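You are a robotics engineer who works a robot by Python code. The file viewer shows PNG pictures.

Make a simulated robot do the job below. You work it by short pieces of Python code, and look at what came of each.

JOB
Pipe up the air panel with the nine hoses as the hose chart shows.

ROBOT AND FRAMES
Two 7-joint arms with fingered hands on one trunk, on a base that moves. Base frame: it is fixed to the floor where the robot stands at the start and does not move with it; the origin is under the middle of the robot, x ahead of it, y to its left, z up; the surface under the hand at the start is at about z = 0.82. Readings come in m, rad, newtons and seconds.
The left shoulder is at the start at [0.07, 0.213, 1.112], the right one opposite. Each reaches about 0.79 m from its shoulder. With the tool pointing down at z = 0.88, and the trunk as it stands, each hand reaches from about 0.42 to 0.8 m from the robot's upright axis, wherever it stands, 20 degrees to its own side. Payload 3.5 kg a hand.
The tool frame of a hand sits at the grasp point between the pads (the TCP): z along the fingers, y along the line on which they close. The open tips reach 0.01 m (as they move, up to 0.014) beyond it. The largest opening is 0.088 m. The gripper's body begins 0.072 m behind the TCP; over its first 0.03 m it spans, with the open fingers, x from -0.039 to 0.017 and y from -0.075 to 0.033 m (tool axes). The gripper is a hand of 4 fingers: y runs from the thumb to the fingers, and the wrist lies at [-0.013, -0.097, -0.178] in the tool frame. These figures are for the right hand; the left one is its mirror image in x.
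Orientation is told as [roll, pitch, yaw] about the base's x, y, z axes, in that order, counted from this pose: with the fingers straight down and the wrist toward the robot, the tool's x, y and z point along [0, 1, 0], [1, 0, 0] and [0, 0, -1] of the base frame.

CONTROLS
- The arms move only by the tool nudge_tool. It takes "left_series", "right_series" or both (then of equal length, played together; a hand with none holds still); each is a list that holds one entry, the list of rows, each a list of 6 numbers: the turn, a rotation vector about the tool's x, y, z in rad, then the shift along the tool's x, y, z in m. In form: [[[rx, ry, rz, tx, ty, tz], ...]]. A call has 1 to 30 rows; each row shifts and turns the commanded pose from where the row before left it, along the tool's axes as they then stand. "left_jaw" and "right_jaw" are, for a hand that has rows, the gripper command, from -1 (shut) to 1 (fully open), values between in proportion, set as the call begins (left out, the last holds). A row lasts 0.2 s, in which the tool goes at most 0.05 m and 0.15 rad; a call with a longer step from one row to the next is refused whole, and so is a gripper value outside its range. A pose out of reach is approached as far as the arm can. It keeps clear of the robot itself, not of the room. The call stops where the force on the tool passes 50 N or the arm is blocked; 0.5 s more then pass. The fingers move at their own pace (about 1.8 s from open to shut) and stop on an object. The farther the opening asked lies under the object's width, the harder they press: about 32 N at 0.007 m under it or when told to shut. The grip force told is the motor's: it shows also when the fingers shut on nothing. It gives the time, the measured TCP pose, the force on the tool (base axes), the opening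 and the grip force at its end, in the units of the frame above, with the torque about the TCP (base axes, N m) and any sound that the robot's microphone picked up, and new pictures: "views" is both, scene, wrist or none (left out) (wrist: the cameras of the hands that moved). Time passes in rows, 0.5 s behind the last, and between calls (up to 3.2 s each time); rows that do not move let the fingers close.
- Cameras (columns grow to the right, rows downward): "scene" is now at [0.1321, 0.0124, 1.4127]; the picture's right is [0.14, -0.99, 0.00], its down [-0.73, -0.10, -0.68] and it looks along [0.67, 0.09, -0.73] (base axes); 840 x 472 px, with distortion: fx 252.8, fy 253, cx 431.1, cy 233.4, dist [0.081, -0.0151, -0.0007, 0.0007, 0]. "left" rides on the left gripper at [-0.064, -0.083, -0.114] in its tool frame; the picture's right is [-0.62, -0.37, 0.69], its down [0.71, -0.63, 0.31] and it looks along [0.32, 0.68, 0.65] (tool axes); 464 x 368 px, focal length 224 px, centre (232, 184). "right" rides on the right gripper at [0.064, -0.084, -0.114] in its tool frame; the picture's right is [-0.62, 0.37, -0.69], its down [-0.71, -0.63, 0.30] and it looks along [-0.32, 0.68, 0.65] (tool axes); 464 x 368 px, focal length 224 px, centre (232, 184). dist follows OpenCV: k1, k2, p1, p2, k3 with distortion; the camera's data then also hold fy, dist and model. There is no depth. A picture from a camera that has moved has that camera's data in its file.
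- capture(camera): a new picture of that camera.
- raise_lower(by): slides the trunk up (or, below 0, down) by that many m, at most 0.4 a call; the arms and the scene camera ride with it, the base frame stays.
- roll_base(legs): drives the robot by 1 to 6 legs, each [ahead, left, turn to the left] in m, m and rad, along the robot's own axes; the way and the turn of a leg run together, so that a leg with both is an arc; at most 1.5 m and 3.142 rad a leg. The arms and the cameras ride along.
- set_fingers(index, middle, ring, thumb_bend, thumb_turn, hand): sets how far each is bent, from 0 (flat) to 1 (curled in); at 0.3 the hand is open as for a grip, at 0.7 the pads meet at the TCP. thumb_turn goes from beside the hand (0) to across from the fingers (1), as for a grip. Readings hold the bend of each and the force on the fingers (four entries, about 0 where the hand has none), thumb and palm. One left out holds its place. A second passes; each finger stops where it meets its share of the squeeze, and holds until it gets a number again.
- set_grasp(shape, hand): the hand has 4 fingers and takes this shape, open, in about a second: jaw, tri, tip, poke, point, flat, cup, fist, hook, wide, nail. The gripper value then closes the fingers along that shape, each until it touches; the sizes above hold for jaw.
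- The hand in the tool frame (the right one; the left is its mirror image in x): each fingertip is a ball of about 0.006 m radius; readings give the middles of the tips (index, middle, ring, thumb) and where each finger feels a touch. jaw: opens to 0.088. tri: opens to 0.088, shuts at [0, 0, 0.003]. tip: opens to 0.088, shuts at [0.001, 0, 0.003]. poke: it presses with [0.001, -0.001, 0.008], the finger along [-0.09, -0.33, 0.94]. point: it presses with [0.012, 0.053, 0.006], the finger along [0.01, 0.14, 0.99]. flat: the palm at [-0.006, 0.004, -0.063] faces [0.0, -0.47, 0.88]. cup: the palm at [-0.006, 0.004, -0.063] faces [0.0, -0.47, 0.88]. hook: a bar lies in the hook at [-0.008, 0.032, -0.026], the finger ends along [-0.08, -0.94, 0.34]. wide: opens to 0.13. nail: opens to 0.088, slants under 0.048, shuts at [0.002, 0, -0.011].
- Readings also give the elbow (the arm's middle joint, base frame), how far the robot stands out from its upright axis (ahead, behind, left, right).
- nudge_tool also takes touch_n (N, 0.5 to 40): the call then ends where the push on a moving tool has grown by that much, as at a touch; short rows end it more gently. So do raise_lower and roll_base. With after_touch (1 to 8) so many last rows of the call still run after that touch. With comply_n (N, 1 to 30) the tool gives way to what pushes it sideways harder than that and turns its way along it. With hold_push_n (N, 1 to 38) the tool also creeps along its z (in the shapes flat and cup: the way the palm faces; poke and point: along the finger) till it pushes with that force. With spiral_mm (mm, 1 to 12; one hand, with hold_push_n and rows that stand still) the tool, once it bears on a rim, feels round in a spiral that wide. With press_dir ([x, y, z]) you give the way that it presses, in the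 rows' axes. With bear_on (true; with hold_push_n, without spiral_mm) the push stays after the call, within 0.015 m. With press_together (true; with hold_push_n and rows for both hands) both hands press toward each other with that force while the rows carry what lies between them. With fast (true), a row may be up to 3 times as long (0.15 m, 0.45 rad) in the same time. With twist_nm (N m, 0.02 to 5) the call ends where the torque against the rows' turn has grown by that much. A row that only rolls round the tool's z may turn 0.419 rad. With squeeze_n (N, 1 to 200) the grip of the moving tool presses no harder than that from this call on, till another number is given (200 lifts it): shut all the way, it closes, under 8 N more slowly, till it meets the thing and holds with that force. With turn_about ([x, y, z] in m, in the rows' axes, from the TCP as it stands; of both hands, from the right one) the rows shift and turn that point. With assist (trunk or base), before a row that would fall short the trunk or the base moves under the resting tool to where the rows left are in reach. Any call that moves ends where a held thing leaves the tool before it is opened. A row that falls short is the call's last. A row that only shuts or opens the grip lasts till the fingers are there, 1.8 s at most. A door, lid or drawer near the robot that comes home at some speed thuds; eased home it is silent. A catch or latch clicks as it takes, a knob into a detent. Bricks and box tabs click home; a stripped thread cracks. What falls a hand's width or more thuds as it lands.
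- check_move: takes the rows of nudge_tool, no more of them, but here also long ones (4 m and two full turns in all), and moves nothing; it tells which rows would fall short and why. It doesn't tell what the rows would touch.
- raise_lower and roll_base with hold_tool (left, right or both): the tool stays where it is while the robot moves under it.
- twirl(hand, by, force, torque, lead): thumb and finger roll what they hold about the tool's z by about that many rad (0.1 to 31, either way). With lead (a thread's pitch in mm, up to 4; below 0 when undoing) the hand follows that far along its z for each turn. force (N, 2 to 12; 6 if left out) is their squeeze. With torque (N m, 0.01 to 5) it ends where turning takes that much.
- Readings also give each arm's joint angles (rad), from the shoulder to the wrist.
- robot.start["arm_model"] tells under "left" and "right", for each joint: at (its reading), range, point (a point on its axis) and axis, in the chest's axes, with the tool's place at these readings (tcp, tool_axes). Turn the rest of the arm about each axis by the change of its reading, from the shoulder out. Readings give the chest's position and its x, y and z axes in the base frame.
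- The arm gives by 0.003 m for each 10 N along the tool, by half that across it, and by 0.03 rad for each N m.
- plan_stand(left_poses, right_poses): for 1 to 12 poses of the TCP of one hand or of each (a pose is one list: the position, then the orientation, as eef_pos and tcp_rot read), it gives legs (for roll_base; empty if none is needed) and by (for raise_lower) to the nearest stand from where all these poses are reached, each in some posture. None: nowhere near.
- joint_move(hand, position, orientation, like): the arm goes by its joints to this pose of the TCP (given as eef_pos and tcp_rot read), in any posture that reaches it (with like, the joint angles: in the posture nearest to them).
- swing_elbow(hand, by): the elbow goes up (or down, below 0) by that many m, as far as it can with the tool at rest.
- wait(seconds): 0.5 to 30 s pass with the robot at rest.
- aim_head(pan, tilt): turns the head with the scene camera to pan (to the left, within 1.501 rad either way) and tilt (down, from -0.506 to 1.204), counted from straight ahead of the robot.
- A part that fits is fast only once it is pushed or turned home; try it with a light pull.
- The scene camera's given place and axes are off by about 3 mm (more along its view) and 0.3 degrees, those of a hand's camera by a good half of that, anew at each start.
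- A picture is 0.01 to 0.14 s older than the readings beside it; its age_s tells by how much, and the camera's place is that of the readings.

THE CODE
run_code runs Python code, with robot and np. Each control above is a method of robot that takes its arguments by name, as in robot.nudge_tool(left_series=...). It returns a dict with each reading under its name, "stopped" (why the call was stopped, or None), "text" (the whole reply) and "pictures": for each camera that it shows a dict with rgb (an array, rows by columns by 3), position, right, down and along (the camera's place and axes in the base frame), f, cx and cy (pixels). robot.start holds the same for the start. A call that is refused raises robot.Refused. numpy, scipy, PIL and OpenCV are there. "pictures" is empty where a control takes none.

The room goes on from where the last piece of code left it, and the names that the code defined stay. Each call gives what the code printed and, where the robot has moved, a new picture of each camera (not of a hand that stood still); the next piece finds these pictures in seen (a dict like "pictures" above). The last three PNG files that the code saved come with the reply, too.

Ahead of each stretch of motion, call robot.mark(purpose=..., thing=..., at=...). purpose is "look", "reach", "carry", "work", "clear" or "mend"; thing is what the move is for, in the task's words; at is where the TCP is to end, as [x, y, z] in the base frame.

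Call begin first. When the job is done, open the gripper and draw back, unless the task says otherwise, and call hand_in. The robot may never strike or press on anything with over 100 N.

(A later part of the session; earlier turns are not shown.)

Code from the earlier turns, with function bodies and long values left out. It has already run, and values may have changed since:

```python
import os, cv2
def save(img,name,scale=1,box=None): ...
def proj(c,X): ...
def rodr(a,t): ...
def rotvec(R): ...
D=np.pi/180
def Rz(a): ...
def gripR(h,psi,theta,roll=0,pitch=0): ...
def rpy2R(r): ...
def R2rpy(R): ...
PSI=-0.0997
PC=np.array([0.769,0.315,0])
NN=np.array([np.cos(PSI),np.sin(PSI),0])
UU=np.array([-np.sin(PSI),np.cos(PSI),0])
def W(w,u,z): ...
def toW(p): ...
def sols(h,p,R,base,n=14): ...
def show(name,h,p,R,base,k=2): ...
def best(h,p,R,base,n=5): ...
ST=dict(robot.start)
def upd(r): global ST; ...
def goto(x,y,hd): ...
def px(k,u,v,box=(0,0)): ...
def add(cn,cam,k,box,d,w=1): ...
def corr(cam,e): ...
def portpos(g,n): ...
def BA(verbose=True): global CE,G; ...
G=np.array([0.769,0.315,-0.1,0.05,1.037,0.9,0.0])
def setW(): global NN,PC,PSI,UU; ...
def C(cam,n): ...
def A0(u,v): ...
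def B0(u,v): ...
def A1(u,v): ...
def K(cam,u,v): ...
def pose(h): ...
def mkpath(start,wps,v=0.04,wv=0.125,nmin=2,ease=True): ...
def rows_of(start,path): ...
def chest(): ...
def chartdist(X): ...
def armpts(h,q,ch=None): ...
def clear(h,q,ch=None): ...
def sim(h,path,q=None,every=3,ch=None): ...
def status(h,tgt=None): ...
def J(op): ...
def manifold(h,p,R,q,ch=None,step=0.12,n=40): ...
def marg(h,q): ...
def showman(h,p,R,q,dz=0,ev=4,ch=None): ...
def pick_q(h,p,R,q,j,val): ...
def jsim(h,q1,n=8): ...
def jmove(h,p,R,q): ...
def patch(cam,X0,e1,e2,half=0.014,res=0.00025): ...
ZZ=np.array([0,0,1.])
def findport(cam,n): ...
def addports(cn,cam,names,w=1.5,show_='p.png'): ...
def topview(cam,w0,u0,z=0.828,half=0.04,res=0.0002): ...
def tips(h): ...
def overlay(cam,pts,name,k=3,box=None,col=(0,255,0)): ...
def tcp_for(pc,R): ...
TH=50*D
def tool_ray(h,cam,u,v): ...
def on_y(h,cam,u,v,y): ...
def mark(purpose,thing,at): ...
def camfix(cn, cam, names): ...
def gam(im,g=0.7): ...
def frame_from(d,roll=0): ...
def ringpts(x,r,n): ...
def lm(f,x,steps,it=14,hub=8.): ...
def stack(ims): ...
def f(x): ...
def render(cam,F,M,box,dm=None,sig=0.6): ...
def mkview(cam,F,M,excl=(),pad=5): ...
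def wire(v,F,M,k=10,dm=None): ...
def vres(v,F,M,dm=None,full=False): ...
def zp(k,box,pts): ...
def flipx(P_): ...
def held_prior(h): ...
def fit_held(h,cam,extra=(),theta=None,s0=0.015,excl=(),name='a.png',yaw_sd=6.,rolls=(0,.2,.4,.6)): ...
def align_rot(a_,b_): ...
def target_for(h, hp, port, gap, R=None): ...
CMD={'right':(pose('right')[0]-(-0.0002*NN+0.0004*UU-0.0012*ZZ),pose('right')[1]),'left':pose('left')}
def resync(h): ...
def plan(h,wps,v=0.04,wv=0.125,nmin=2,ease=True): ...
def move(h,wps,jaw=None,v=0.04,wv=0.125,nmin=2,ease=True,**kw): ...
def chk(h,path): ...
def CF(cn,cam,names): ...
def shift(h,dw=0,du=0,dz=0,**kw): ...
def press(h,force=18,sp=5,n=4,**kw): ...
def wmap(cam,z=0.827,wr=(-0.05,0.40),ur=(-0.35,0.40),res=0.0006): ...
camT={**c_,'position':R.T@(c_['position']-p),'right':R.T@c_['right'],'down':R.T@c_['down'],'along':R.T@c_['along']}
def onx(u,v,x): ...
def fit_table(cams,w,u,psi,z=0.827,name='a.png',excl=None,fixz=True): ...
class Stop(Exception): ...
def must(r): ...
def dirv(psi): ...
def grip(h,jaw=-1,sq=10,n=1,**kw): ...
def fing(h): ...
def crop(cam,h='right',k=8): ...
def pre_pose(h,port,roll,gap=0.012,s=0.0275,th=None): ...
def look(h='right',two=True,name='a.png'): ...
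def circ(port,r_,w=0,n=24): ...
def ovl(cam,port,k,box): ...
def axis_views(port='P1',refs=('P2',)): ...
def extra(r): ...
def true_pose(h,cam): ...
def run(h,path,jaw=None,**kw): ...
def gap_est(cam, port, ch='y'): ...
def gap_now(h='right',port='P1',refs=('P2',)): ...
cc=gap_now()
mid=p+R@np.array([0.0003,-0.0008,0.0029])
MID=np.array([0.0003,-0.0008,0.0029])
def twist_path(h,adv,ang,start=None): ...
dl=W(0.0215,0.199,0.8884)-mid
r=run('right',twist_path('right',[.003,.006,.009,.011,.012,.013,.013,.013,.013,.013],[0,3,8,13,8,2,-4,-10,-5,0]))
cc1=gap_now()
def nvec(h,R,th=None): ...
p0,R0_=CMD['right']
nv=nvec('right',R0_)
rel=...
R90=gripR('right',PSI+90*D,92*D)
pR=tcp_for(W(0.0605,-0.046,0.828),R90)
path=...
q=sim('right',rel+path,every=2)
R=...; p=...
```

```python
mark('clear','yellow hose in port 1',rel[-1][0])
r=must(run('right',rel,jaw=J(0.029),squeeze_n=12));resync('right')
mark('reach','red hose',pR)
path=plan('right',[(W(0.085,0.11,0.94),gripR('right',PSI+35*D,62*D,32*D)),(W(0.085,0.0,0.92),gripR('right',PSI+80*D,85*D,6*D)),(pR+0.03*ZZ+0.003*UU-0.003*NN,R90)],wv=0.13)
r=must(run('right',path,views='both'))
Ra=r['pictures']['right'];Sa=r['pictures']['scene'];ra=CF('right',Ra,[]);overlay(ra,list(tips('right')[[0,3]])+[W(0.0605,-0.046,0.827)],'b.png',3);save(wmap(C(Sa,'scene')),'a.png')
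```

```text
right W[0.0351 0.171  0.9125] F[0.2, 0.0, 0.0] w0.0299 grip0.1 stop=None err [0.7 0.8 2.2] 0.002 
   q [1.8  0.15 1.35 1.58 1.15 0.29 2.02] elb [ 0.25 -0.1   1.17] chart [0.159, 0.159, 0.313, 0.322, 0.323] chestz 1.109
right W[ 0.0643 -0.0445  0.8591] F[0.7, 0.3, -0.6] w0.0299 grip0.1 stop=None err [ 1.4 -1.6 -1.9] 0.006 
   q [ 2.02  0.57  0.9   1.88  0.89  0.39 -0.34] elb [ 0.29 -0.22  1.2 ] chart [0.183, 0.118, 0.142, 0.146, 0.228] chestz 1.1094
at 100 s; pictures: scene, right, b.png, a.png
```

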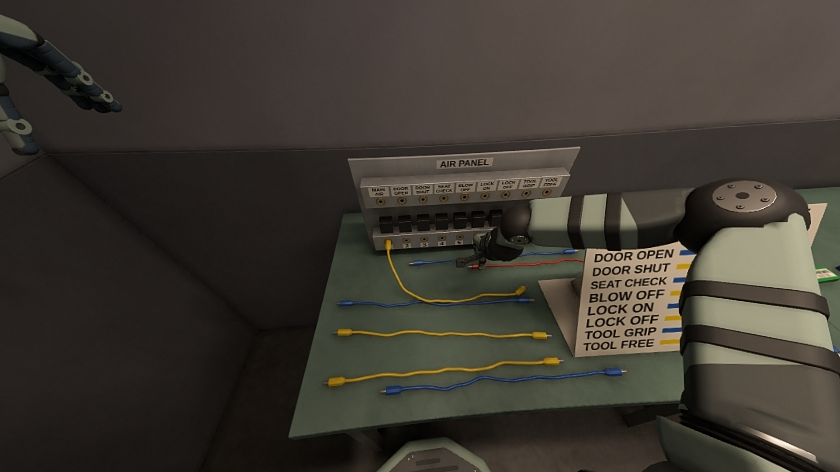

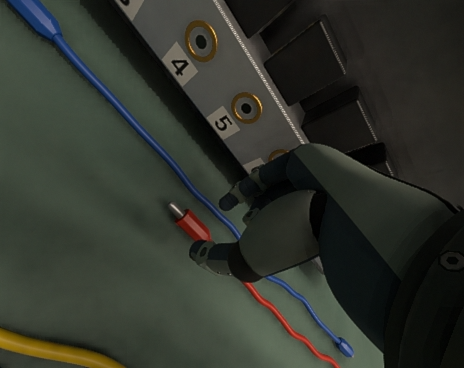

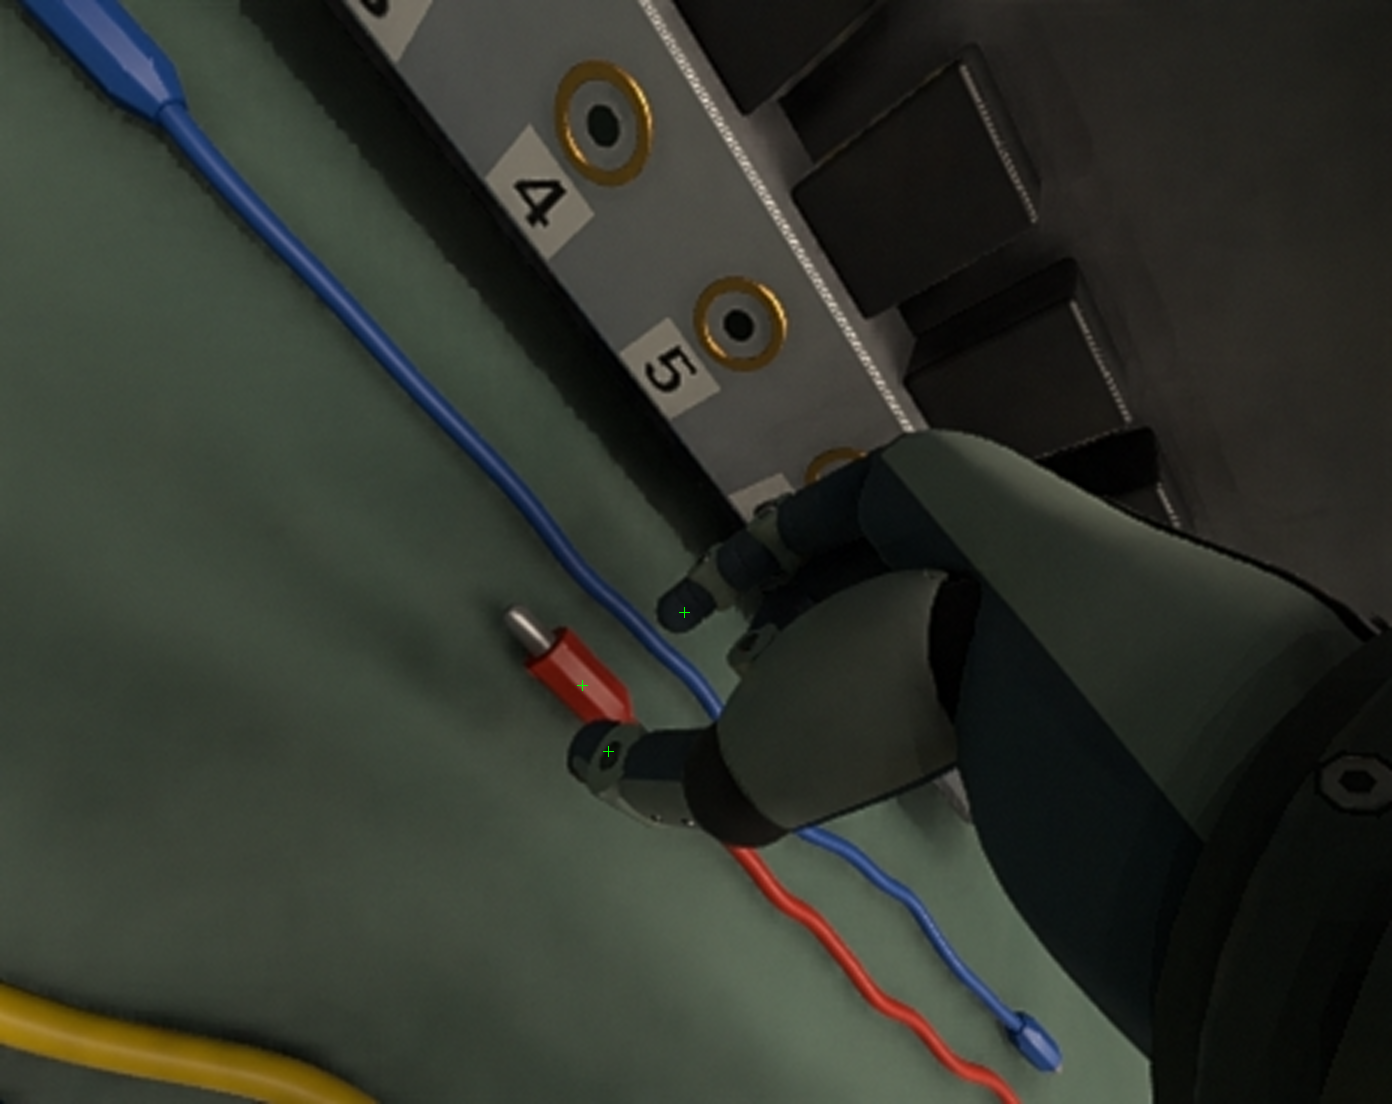

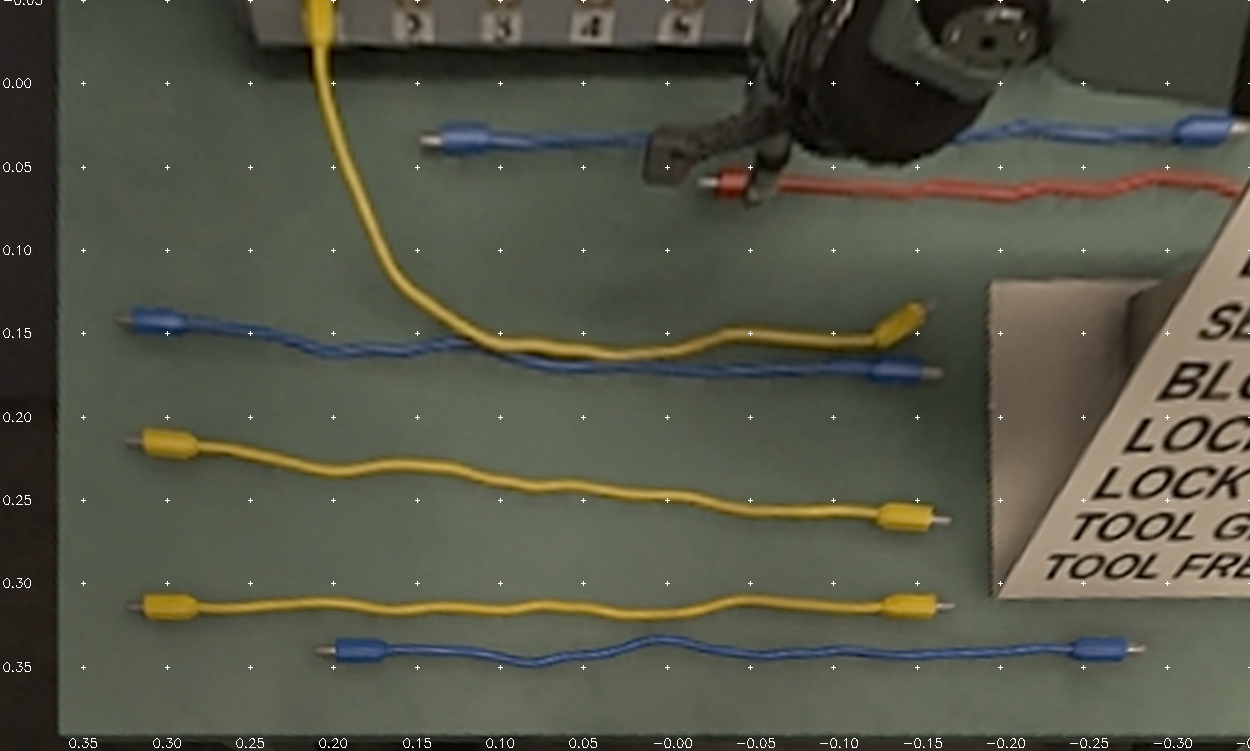

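```python
addports('right',Ra,['P4','P5'],show_=None)
pR=W(0.0645,-0.046,0.8315)
r=must(move('right',[(pR+0.008*ZZ,R90),(pR,R90)],v=0.01,touch_n=3));fing('right')
r=grip('right',sq=8,n=4)
if ST['right_width']<0.006: raise Stop('no grip')
mark('carry','red hose out from behind the chart',W(0.075,0.075,0.8315))
r=must(move('right',[(W(0.067,-0.02,0.836),R90),(W(0.075,0.06,0.836),R90),(W(0.075,0.078,0.8322),R90)],v=0.03,views='both'));fing('right')
Rb=r['pictures']['right'];save(wmap(C(r['pictures']['scene'],'scene')),'a.png')
```

```text
P4 du,dz mm [-0.59  0.42]; P5 du,dz mm [-0.52  0.46]; 
right W[ 0.0657 -0.0475  0.8288] F[0.1, -1.1, 2.2] w0.0303 grip0.1 stop=None err [ 1.2 -1.5 -2.7] 0.004 
   q [ 1.96  0.57  0.86  1.86  0.82  0.45 -0.38] elb [ 0.29 -0.22  1.19] chart [0.169, 0.103, 0.134, 0.145, 0.229] chestz 1.1095
   tips [0.0, 0.0207, 0.0027] [0.0002, -0.0209, 0.0019] ff [1.4, 0.1, 0.0, 0.1, 0.0, 0.0] touch [[0.0018, 0.023, 0.0102], None, None, None] t 102.7
right W[ 0.066  -0.0472  0.8284] F[-0.5, -0.4, 0.9] w0.0125 grip7.6 stop=None 
   q [ 1.96  0.57  0.86  1.86  0.82  0.44 -0.38] elb [ 0.29 -0.22  1.19] chart [0.169, 0.103, 0.134, 0.145, 0.229] chestz 1.1094
   tips [0.0008, 0.0091, 0.0027] [0.0, -0.0124, 0.0024] ff [7.9, 0.0, 0.0, 0.0, 7.4, 0.0] touch [[0.0013, 0.0059, 0.0029], None, None, [0.0015, -0.0081, 0.0027]] t 105.0
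right W[0.0742 0.0754 0.8321] F[-0.2, -0.2, -1.0] w0.0120 grip7.8 stop=None err [-0.8 -2.6 -0.1] 0.004 
   q [ 1.89  0.2   1.    1.74  1.03  0.42 -0.06] elb [ 0.25 -0.12  1.19] chart [0.162, 0.162, 0.267, 0.267, 0.347] chestz 1.1091
   tips [0.0011, 0.0098, 0.0028] [0.0, -0.0124, 0.0024] ff [7.2, 0.0, 0.0, 0.0, 7.1, 0.0] touch [[0.0008, 0.0062, 0.0036], None, None, [-0.0004, -0.0062, 0.0023]] t 107.3
at 107 s; pictures: scene, right, a.png
```

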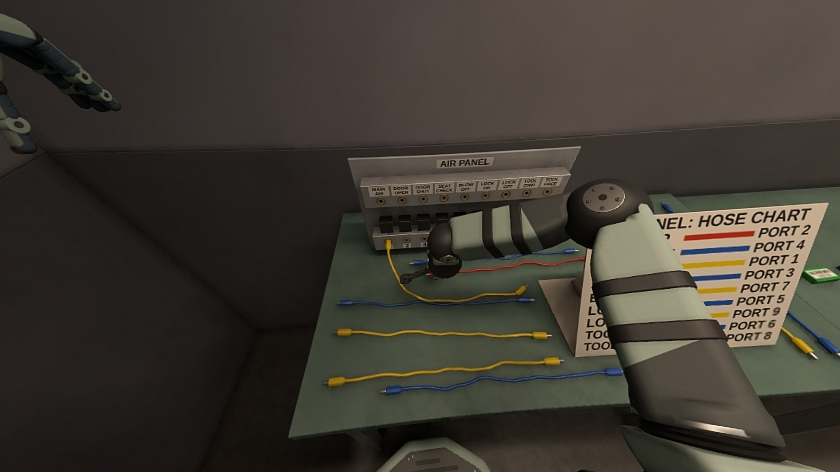

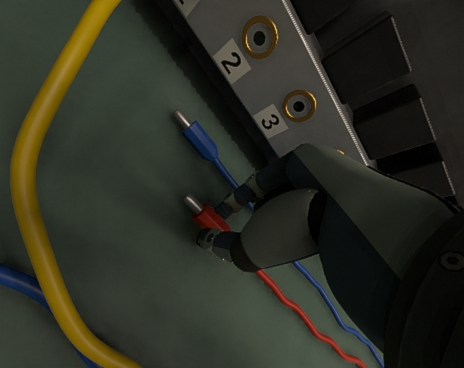

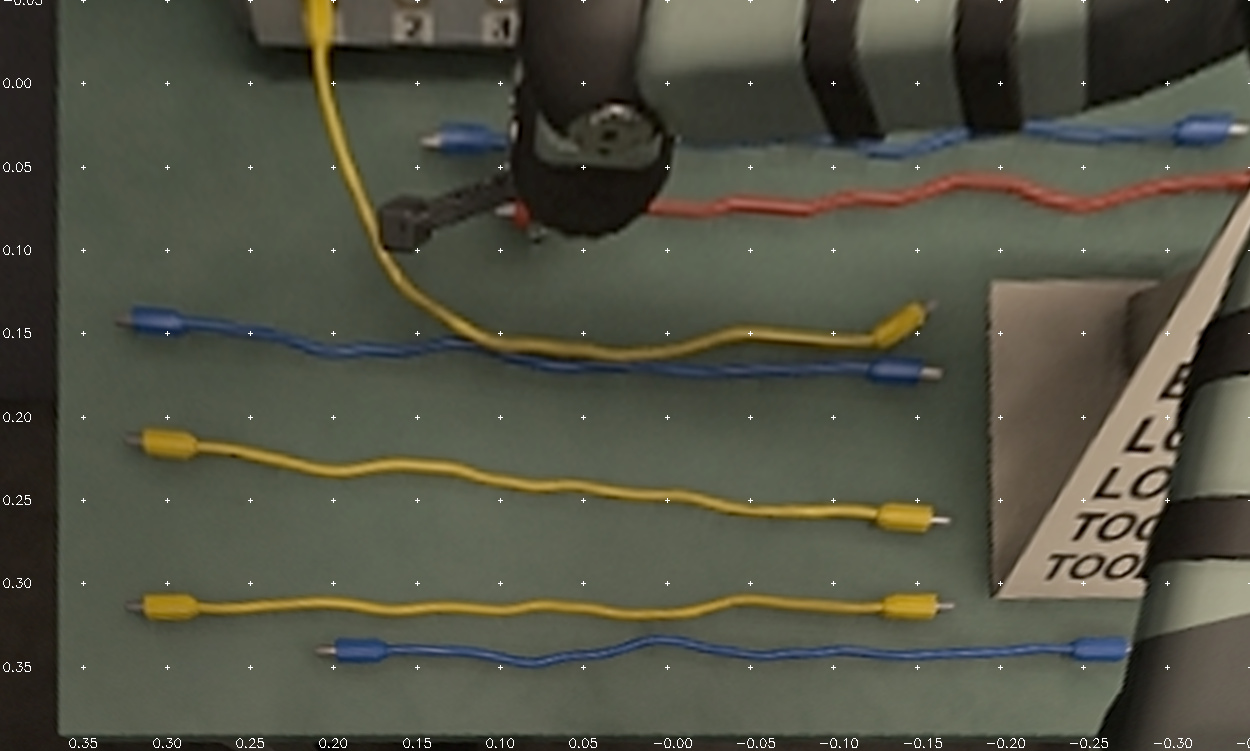

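```python
Rg=gripR('right',PSI+90*D,TH)
p0,R0_=CMD['right'];pg=tcp_for(W(0.0752,0.073,0.8275),Rg)
pre=[(p0-0.002*ZZ,R0_)]*3
path=pre+mkpath(pre[-1],[(pg+0.004*ZZ,Rg)],wv=0.14)
q=sim('right',path,every=2)
mark('reach','red hose',pg)
if min(clear('right',q))>0.085:
    r=must(run('right',path,jaw=J(0.03),views='wrist'))
    Rc1=r['pictures']['right'];rc=CF('right',Rc1,['P2','P3','P4']);print(toW(tips('right'))[[0,3]])
    save(topview(rc,0.075,0.075,.827),'b.png',1.5)
```

```text
1 [ 1.88  0.19  1.    1.72  1.02  0.42 -0.07] e0.000 m0.44 elb [ 0.25 -0.12  1.18] chart [0.161, 0.161, 0.268, 0.269, 0.349]
3 [ 1.88  0.26  1.01  1.76  0.95  0.44 -0.09] e0.000 m0.51 elb [ 0.25 -0.13  1.18] chart [0.152, 0.151, 0.251, 0.256, 0.34]
5 [ 1.83  0.49  1.01  1.85  0.67  0.47 -0.22] e0.000 m0.66 elb [ 0.27 -0.2   1.16] chart [0.138, 0.114, 0.182, 0.21, 0.306]
7 [ 1.73  0.68  1.01  1.88  0.35  0.42 -0.37] e0.000 m0.63 elb [ 0.29 -0.25  1.13] chart [0.142, 0.079, 0.12, 0.17, 0.27]
9 [ 1.66  0.76  1.01  1.87  0.18  0.35 -0.45] e0.000 m0.64 elb [ 0.3  -0.27  1.11] chart [0.144, 0.06, 0.093, 0.152, 0.251]
at 107 s; pictures: none, as the robot has not moved
```

```python
q0=np.array(ST['right_joint angles'])
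M_=manifold('right',*CMD['right'],q0,step=0.05,n=60);zs=[armpts('right',q)[2][3][2] for q in M_];qt=M_[int(np.argmax(zs))];print(np.round(qt,2),max(zs))
for nm,qq in (('as is',q0),('elbow up',qt)):
    for u_ in (0.075,0.12):
        pg=tcp_for(W(0.078,u_,0.8275),Rg);print(nm,u_,end=' ')
        sim('right',plan('right',[(W(0.078,u_+.003,0.832),R90),(pg,Rg)]),qq,every=99)
```

```text
[ 2.27 -0.35  0.28  1.8   0.3   0.16  0.4 ] 1.2643841254628068
as is 0.075 7 [ 1.65  0.75  1.    1.88  0.16  0.36 -0.45] e0.000 m0.64 elb [ 0.3  -0.27  1.11] chart [0.142, 0.06, 0.094, 0.153, 0.252]
as is 0.12 8 [ 1.64  0.62  1.03  1.84  0.2   0.44 -0.36] e0.000 m0.67 elb [ 0.28 -0.23  1.11] chart [0.122, 0.076, 0.138, 0.197, 0.296]
elbow up 0.075 7 [ 2.05  0.2   0.15  1.86 -0.47  0.41  0.02] e0.000 m0.60 elb [ 0.27 -0.14  1.22] chart [0.185, 0.097, 0.101, 0.153, 0.252]
elbow up 0.12 8 [ 2.04  0.12  0.26  1.84 -0.35  0.46  0.12] e0.000 m0.52 elb [ 0.26 -0.11  1.22] chart [0.191, 0.137, 0.149, 0.197, 0.296]
at 107 s; pictures: none, as the robot has not moved
```

```python
r=must(upd(robot.swing_elbow(hand='right',by=0.07)));status('right');resync('right')
p0,R0_=CMD['right'];pg=tcp_for(W(0.0752,0.073,0.8275),Rg)
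p1=p0.copy();p1[2]=0.830
pre=[(p1,R0_)]*3
path=pre+mkpath(pre[-1],[(pg+0.004*ZZ,Rg)],wv=0.14)
q=sim('right',path,every=99)
if min(clear('right',q))>0.085:
    r=must(run('right',path,jaw=J(0.03),views='wrist'))
    Rc1=r['pictures']['right'];rc=CF('right',Rc1,['P2','P3','P4']);print(toW(tips('right'))[[0,3]])
    save(topview(rc,0.075,0.075,.827),'b.png',1.5)
```

```text
right W[0.0749 0.0754 0.8319] F[-0.1, 0.7, -0.3] w0.0120 grip8.1 stop=None 
   q [ 2.15 -0.09  0.56  1.79  0.61  0.24  0.2 ] elb [ 0.28 -0.04  1.25] chart [0.259, 0.242, 0.266, 0.266, 0.346] chestz 1.1107
9 [ 1.96  0.47  0.46  1.87 -0.19  0.35 -0.18] e0.000 m0.64 elb [ 0.28 -0.21  1.19] chart [0.162, 0.079, 0.096, 0.152, 0.251]
at 109 s; pictures: scene
```

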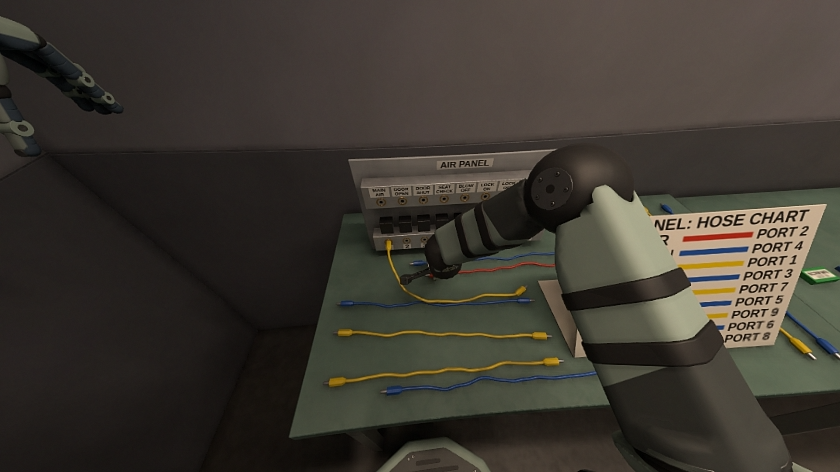

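```python
mark('carry','red hose out from behind the chart',W(0.08,0.115,0.8302))
r=must(move('right',[(W(0.08,0.115,0.8302),R90)],v=0.02))
p0,R0_=CMD['right'];pg=tcp_for(W(0.0805,0.111,0.8275),Rg)
pre=[(p0,R0_)]*2
path=pre+mkpath(pre[-1],[(pg+0.004*ZZ,Rg)],wv=0.14)
q=sim('right',path,every=99)
mark('reach','red hose',pg)
if min(clear('right',q))>0.085:
    r=must(run('right',path,jaw=J(0.03),views='wrist'))
    Rc1=r['pictures']['right'];rc=CF('right',Rc1,['P2','P3']);print(toW(tips('right'))[[0,3]])
    save(topview(rc,0.08,0.115,.827),'b.png',1.5)
```

```text
right W[0.081  0.1175 0.8291] F[0.2, -0.7, 2.1] w0.0120 grip8.1 stop=None err [ 1.   2.5 -1.1] 0.009 
   q [ 2.13 -0.19  0.62  1.72  0.69  0.2   0.29] elb [ 0.28 -0.01  1.25] chart [0.277, 0.271, 0.308, 0.308, 0.386] chestz 1.1107
8 [ 1.95  0.37  0.51  1.87 -0.14  0.43 -0.09] e0.000 m0.65 elb [ 0.27 -0.18  1.19] chart [0.156, 0.106, 0.135, 0.187, 0.287]
right W[0.0808 0.1112 0.8324] F[-0.4, -0.2, 0.6] w0.0304 grip0.0 stop=None err [ 0.9  2.2 -1.4] 0.006 
   q [ 1.96  0.36  0.5   1.88 -0.15  0.45 -0.09] elb [ 0.27 -0.17  1.19] chart [0.158, 0.109, 0.136, 0.188, 0.288] chestz 1.1117
camfix right [-0.3  0.3  0.  -0.4 -0.6  0. ] [-0.04 -0.04  0.01  0.07]
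[[0.0605 0.1142 0.8307]
 [0.1033 0.1131 0.8302]]
at 113 s; pictures: scene, right, b.png
```

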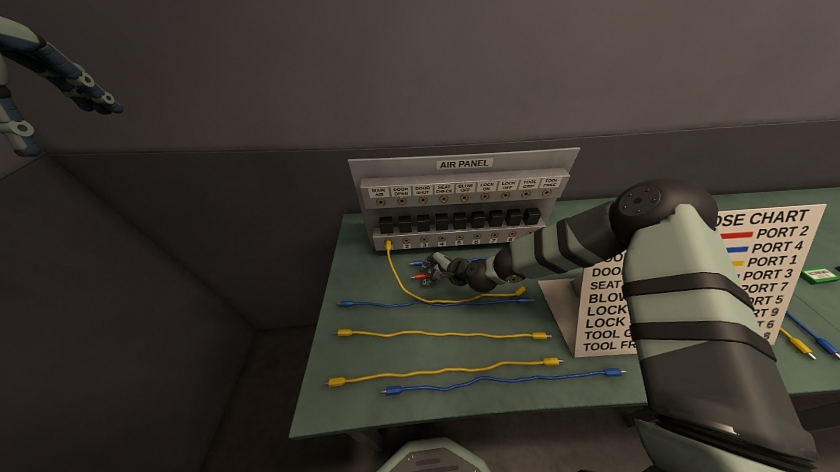

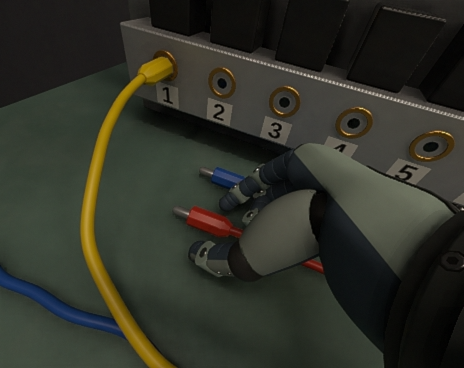

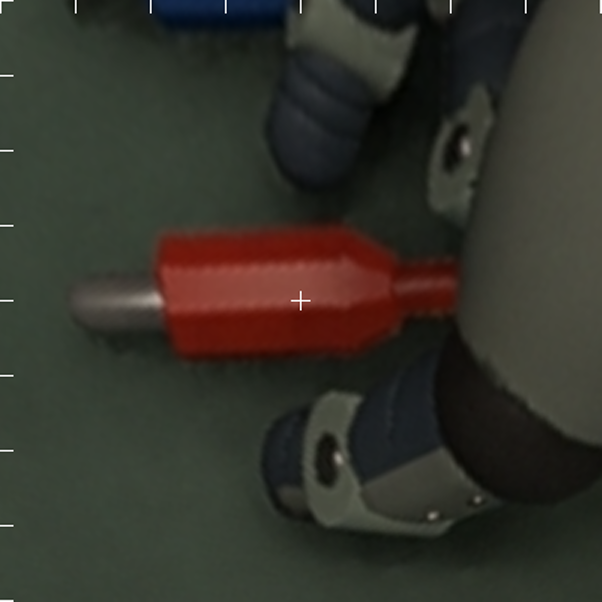

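```python
def pinch(h,ctr,R,sq=9,zt=0.8272):
    # ctr: point on the plug's axis where the tips are to close
    m=MID*[1 if h=='right' else -1,1,1];c_=np.array(ctr,float);c_[2]=zt;pg=c_-R@m
    off=0.6*(CMD[h][0]-pose(h)[0]);pg=pg+off
    d_=CMD[h][0][2]-pg[2]
    wps=[(pg+min(0.006,d_*.5)*ZZ,R),(pg,R)] if d_>0.008 else [(pg,R)]
    r=move(h,wps,v=0.01,touch_n=3.5)
    print('   mid',toW(pose(h)[0]+pose(h)[1]@m),'want',toW(c_))
    r=grip(h,sq=sq,n=4,views='wrist')
    if ST[h+'_width']<0.006 or ST[h+'_grip_force']<2: raise Stop('no grip')
    return r
r=pinch('right',W(0.0795,0.1165,0.827),gripR('right',PSI+91*D,TH));Rd=r['pictures']['right']
tg=pre_pose('right','P2',52*D,gap=0.010,s=0.031)
mark('carry','red hose to port 2',tg[0]+0.024*NN)
path=plan('right',[(W(0.09,0.125,0.88),gripR('right',PSI+85*D,TH,5*D)),(W(0.15,0.2,1.02),gripR('right',PSI+50*D,TH,28*D)),(W(0.11,0.16,0.93),gripR('right',PSI+12*D,TH,48*D)),tg],v=0.035)
q=sim('right',path,every=3);save(crop(Rd,k=11),'a.png')
```

```text
right W[0.0793 0.1141 0.8295] F[-0.3, -1.0, 2.8] w0.0305 grip0.1 stop=None err [ 1.   0.7 -0.4] 0.004 
   q [ 1.94  0.35  0.5   1.85 -0.16  0.42 -0.09] elb [ 0.26 -0.17  1.19] chart [0.155, 0.109, 0.138, 0.191, 0.29] chestz 1.1118
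   mid [0.0801 0.1162 0.8275] want [0.0795 0.1165 0.8272]
right W[0.0791 0.1147 0.8299] F[0.6, 0.4, 2.1] w0.0107 grip4.7 stop=None 
   q [ 1.94  0.35  0.5   1.85 -0.16  0.42 -0.09] elb [ 0.26 -0.17  1.19] chart [0.155, 0.109, 0.138, 0.191, 0.291] chestz 1.1117
   tips [0.0002, 0.0108, 0.0033] [0.0003, -0.012, 0.003] ff [6.5, 0.0, 0.0, 0.0, 6.9, 0.0] touch [[-0.0005, 0.008, 0.0033], None, None, [0.0013, -0.0083, 0.0049]] t 115.4
2 [2.19 0.3  0.66 2.01 0.24 0.39 0.44] e0.000 m0.50 elb [ 0.29 -0.15  1.26] chart [0.226, 0.18, 0.2, 0.223, 0.318]
5 [2.42 0.16 0.91 2.06 0.61 0.16 1.11] e0.000 m0.46 elb [ 0.33 -0.11  1.32] chart [0.306, 0.287, 0.3, 0.3, 0.372]
8 [ 2.49  0.09  1.04  1.99  0.76 -0.07  1.54] e0.000 m0.48 elb [ 0.35 -0.09  1.34] chart [0.33, 0.33, 0.346, 0.346, 0.394]
11 [2.38 0.08 1.01 2.01 0.8  0.03 1.88] e0.000 m0.48 elb [ 0.32 -0.08  1.32] chart [0.305, 0.302, 0.329, 0.329, 0.353]
14 [2.21 0.08 0.94 1.94 0.81 0.14 2.14] e0.000 m0.48 elb [ 0.29 -0.08  1.27] chart [0.259, 0.256, 0.306, 0.306, 0.312]
17 [2.06 0.04 0.87 1.69 0.77 0.14 2.16] e0.000 m0.44 elb [ 0.27 -0.07  1.23] chart [0.225, 0.224, 0.3, 0.304, 0.312]
at 116 s; pictures: scene, right, a.png
```

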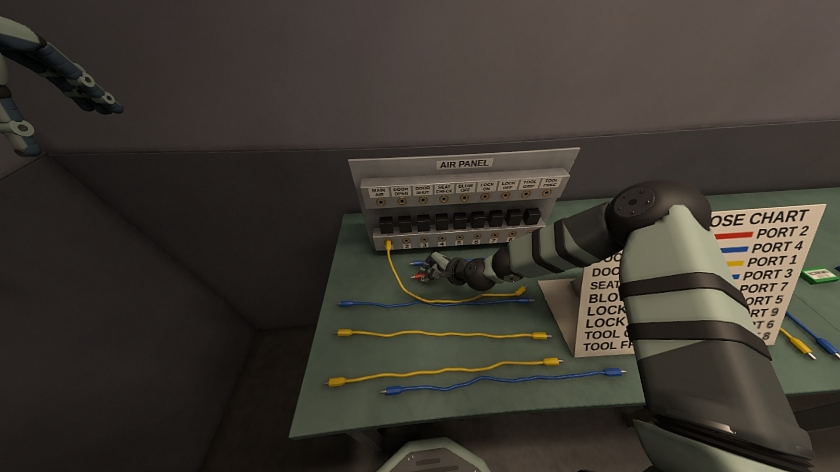

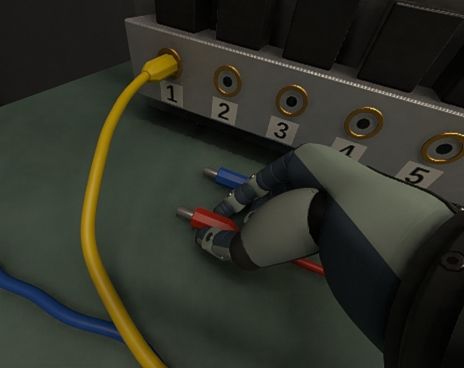

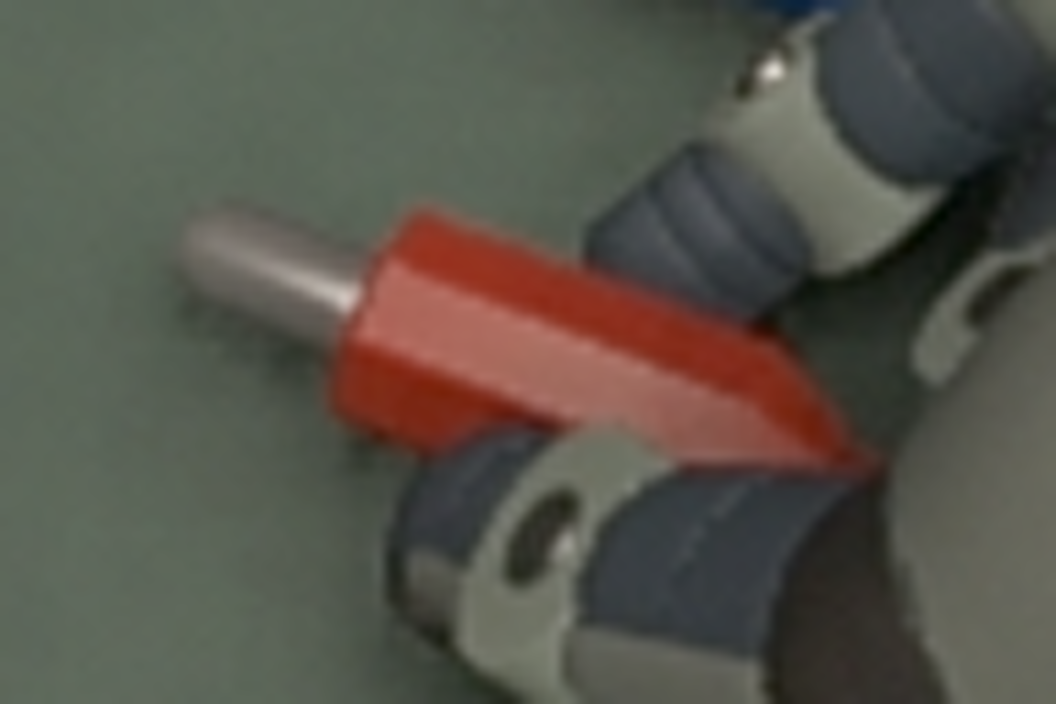

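```python
r=must(run('right',path,jaw=-1,squeeze_n=12,views='both'));fing('right')
Re=r['pictures']['right'];Se=r['pictures']['scene'];Le=robot.capture(camera='left')['pictures']['left']
def axis_ovl(cam,port,k,box,gap=None):
    im=cv2.resize(gam(cam['rgb'][box[1]:box[3],box[0]:box[2]]),None,fx=k,fy=k,interpolation=cv2.INTER_CUBIC)
    for u,v in proj(cam,np.array([portpos(G,port)-w*NN for w in np.arange(0,0.061,0.005)])): cv2.drawMarker(im,(int(round((u-box[0]+.5)*k-.5)),int(round((v-box[1]+.5)*k-.5))),(0,255,0),0,7,1)
    return im
def box_at(cam,X,a_,b_):
    uv=proj(cam,X);Hh,Ww=cam['rgb'].shape[:2];return (max(0,int(uv[:,0].min())-a_),max(0,int(uv[:,1].min())-b_),min(Ww,int(uv[:,0].max())+a_),min(Hh,int(uv[:,1].max())+b_))
re=CF('right',Re,['P2','P3']);le=CF('left',Le,['T1','T2','P2'])
h1=fit_held('right',re,name='b.png',yaw_sd=4,rolls=(0,.2,.4,.6))
bl=box_at(le,np.array([portpos(G,'P2'),portpos(G,'P2')-0.05*NN]),10,10);print(bl)
save(stack([axis_ovl(re,'P2',11,(150,188,256,252)),axis_ovl(le,'P2',20,bl)]),'a.png');save(wmap(C(Se,'scene')),'c.png')
```

```text
right W[0.0434 0.15   0.8879] F[0.1, -0.6, 0.1] w0.0100 grip6.0 stop=None err [ 0.2  2.2 -1.5] 0.003 
   q [2.07 0.04 0.87 1.71 0.77 0.14 2.17] elb [ 0.27 -0.07  1.24] chart [0.227, 0.226, 0.301, 0.304, 0.312] chestz 1.1102
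   tips [0.0012, 0.0104, 0.0023] [0.002, -0.0114, 0.0032] ff [4.8, 0.0, 0.1, 0.0, 4.6, 0.0] touch [[0.0016, 0.0067, 0.0016], None, None, [0.0017, -0.0075, 0.004]] t 120.0
camfix right [-0.7  0.2 -0.  -0.1 -0.9 -0.5] [ 0.06 -0.01 -0.12  0.03]
camfix left [ 0.2  0.1 -0.  -0.2  2.6 -0.5] [ 0.01  0.13 -0.18  0.02  0.27 -0.17]
fit s,y,n mm [14.4  2.2  1.3] roll,pitch,yaw deg [-8.  -2.6  5.7] cost [np.float64(23.7), np.float64(23.7), np.float64(23.8), np.float64(23.7)] yaws [np.float64(5.2), np.float64(5.7), np.float64(6.3), np.float64(5.1)]
  tip W [0.011  0.1506 0.8823] dir(w,u,z) [-0.9941 -0.0259 -0.1051]
(445, 76, 464, 106)
at 120 s; pictures: scene, right, b.png, a.png, c.png
```

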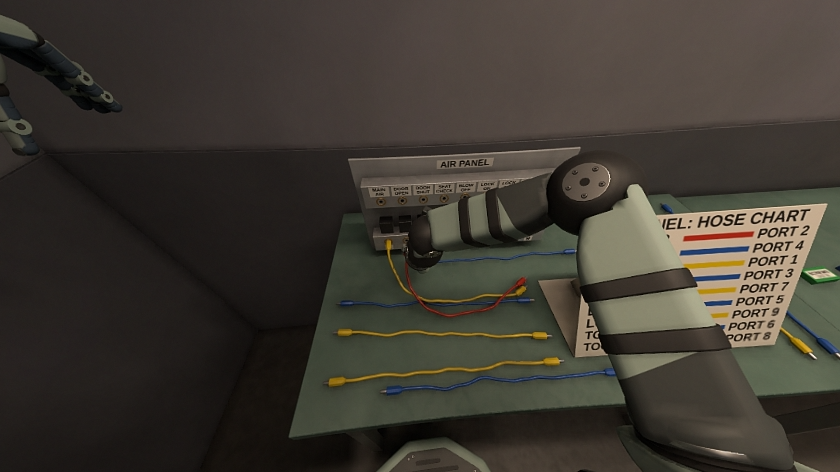

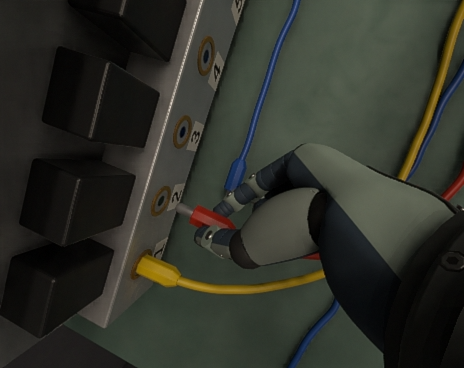

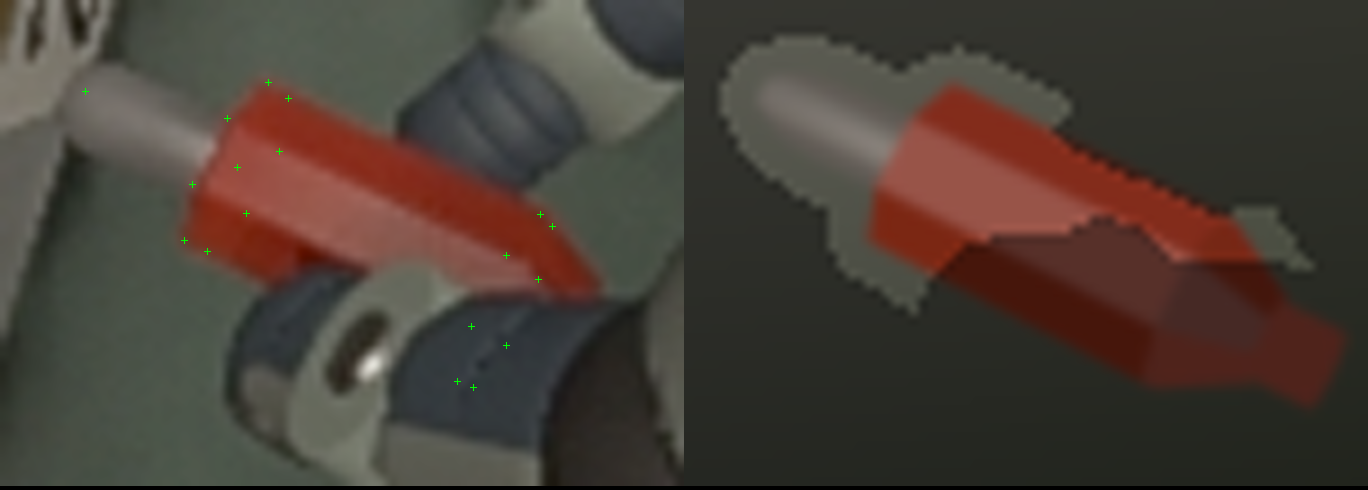

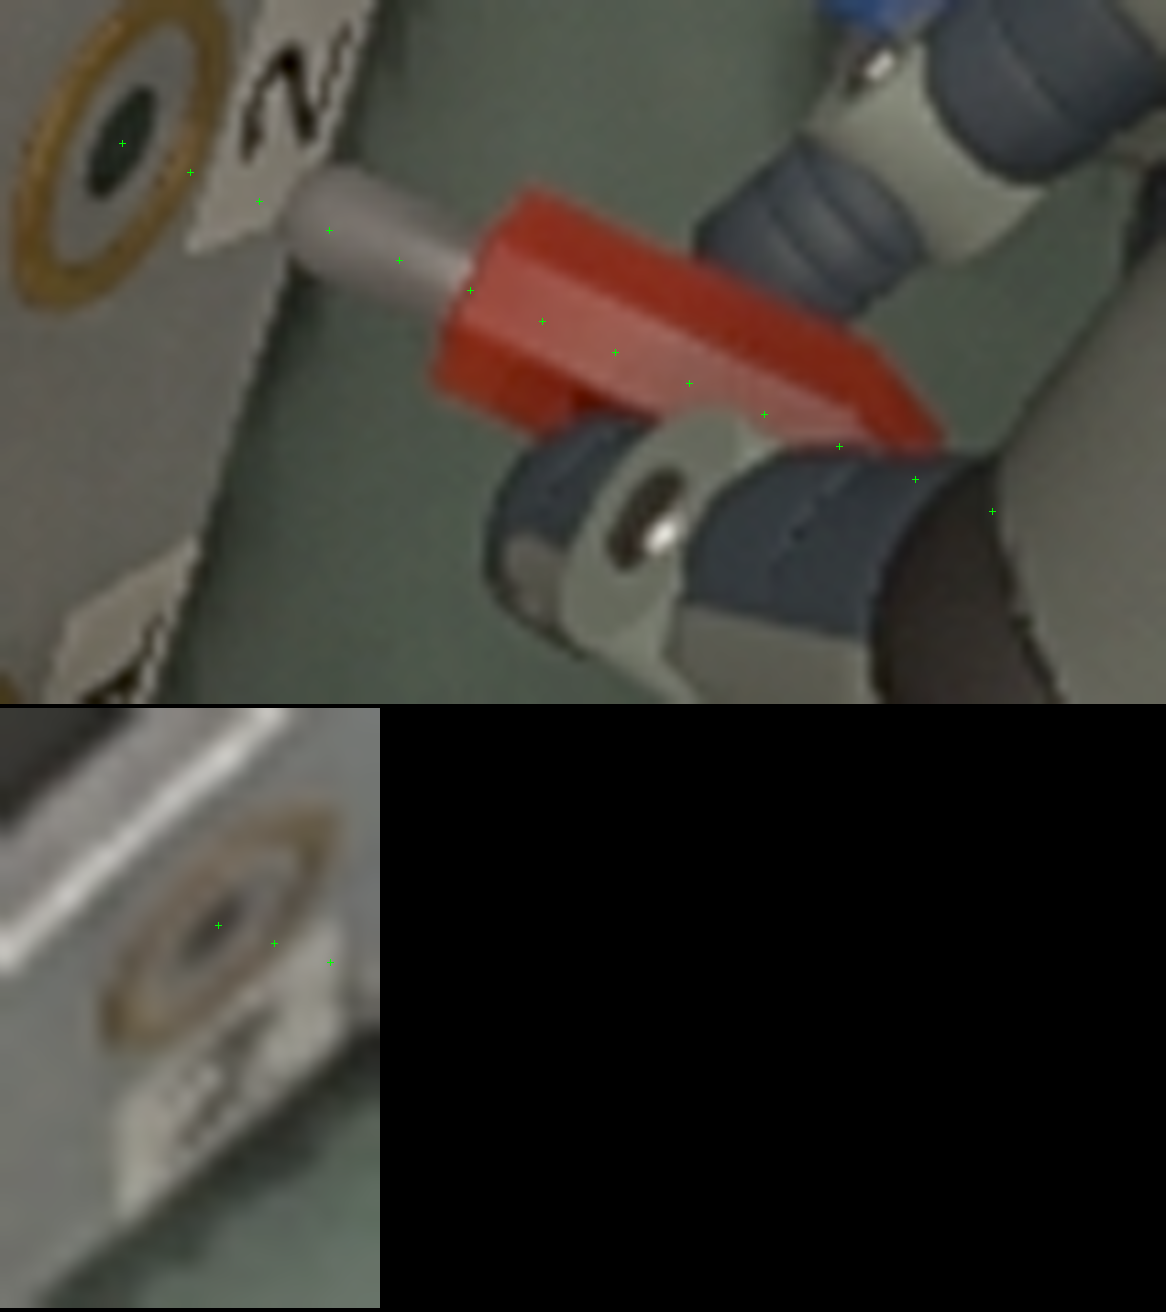

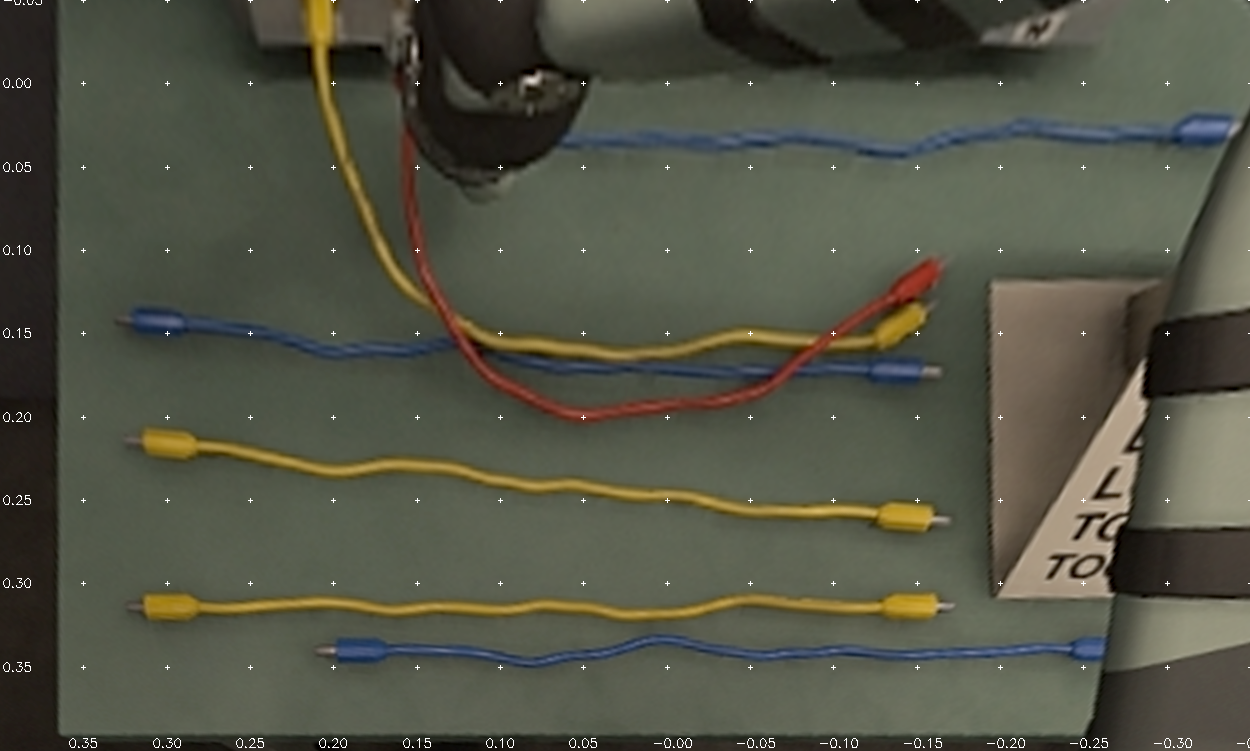

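```python
def camat(h,p,R):
    T=camT if h=='right' else camTL
    return dict(position=p+R@T['position'],right=R@T['right'],down=R@T['down'],along=R@T['along'],f=224.,cx=232.,cy=184.)
p,R=pose('left');c_=C(Le,'left');camTL={k:R.T@(c_[k]-(p if k=='position' else 0)) for k in ('position','right','down','along')}
pl=W(0.075,0.375,0.925);Rl=gripR('left',PSI-90*D-62*D,80*D)
cm=camat('left',pl,Rl);print(toW(cm['position']),[np.round(proj(cm,portpos(G,n)-0.02*NN)[0]) for n in ('P2','P3','P4','P5','P7','T1','T3')])
resync('left');path=plan('left',[(pl,Rl)]);q=sim('left',path);chk('left',path)
p,R,pts,cam=armpts('left',q);print(np.round(toW(pts),3))
```

```text
[0.1556 0.4319 1.0507] [array([224.,  91.]), array([225.,  70.]), array([226.,  52.]), array([227.,  37.]), array([229.,  11.]), array([129.,  16.]), array([151., -26.])]
2 [ 2.81 -0.08 -0.92  1.53 -1.26 -0.62  0.09] e0.000 m0.16 elb [0.43 0.34 1.38] chart [0.64, 0.673, 0.746, 0.65, 0.651]
5 [ 2.56 -0.01 -0.83  1.56 -1.31 -0.46 -0.25] e0.000 m0.16 elb [0.37 0.36 1.35] chart [0.64, 0.652, 0.712, 0.614, 0.629]
8 [ 2.23  0.12 -0.66  1.33 -1.35 -0.44 -0.46] e0.000 m0.12 elb [0.3  0.39 1.27] chart [0.63, 0.636, 0.688, 0.595, 0.624]
10 [ 2.08  0.17 -0.57  1.15 -1.37 -0.48 -0.49] e0.000 m0.10 elb [0.28 0.41 1.23] chart [0.629, 0.635, 0.682, 0.591, 0.626]
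every row is in reach
[[0.543 0.271 1.11 ]
 [0.544 0.339 1.11 ]
 [0.468 0.355 1.152]
 [0.281 0.408 1.228]
 [0.12  0.531 1.134]
 [0.082 0.481 1.098]
 [0.073 0.448 1.055]]
at 120 s; pictures: scene
```

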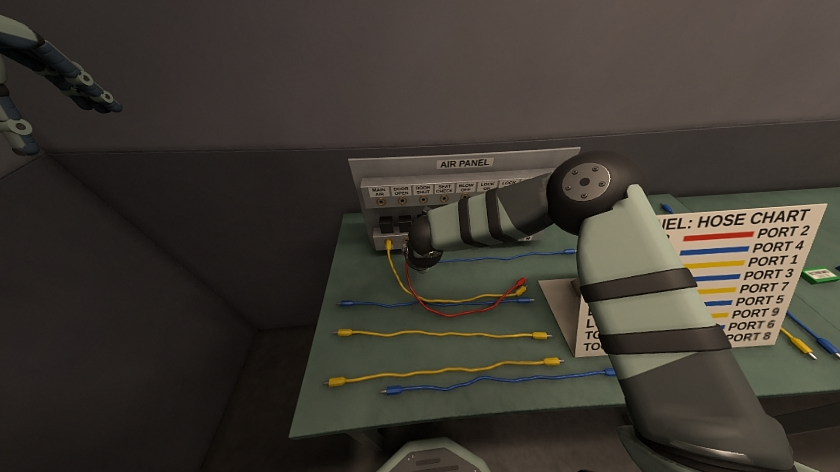

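```python
pl=W(0.05,0.355,0.925);Rl=gripR('left',PSI-90*D-50*D,68*D)
cm=camat('left',pl,Rl);print(toW(cm['position']),[np.round(proj(cm,portpos(G,n)-0.02*NN)[0]) for n in ('P2','P3','P4','P5','P7','T1','T3')])
path=plan('left',[(pl,Rl)]);q=sim('left',path,every=99);rr=chk('left',path)
if 'every row is in reach' in rr['text']:
    mark('look','side view of the pin before port 2',pl)
    upd(robot.set_grasp(shape='tip',hand='left'))
    r=must(run('left',path,jaw=J(0.03),squeeze_n=12,views='wrist'));fing('right')
    Lf=r['pictures']['left'];Rf=robot.capture(camera='right')['pictures']['right']
    overlay(C(Lf,'left'),[portpos(G,'P%d'%k) for k in range(1,10)],'a.png',3)
```

```text
[0.1199 0.4113 1.0572] [array([269.,  92.]), array([275.,  70.]), array([280.,  51.]), array([285.,  35.]), array([292.,   8.]), array([204., -21.]), array([236., -60.])]
11 [ 1.95  0.29 -0.35  0.88 -1.35 -0.6  -0.08] e0.000 m0.12 elb [0.28 0.44 1.19] chart [0.636, 0.653, 0.684, 0.578, 0.608]
every row is in reach
left W[0.0482 0.3534 0.9237] F[-0.2, 0.1, 0.4] w0.0284 grip0.2 stop=None err [-1.8 -1.6 -1.3] 0.002 
   q [ 2.01  0.31 -0.28  0.99 -1.24 -0.65 -0.18] elb [0.28 0.44 1.2 ] chart [0.637, 0.659, 0.681, 0.575, 0.605] chestz 1.1105
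   tips [0.0012, 0.0104, 0.0023] [0.002, -0.0114, 0.0032] ff [4.9, 0.0, 0.0, 0.0, 4.5, 0.0] touch [[0.0011, 0.0068, 0.0022], None, None, [0.0011, -0.007, 0.0042]] t 124.0
at 124 s; pictures: scene, left, a.png
```

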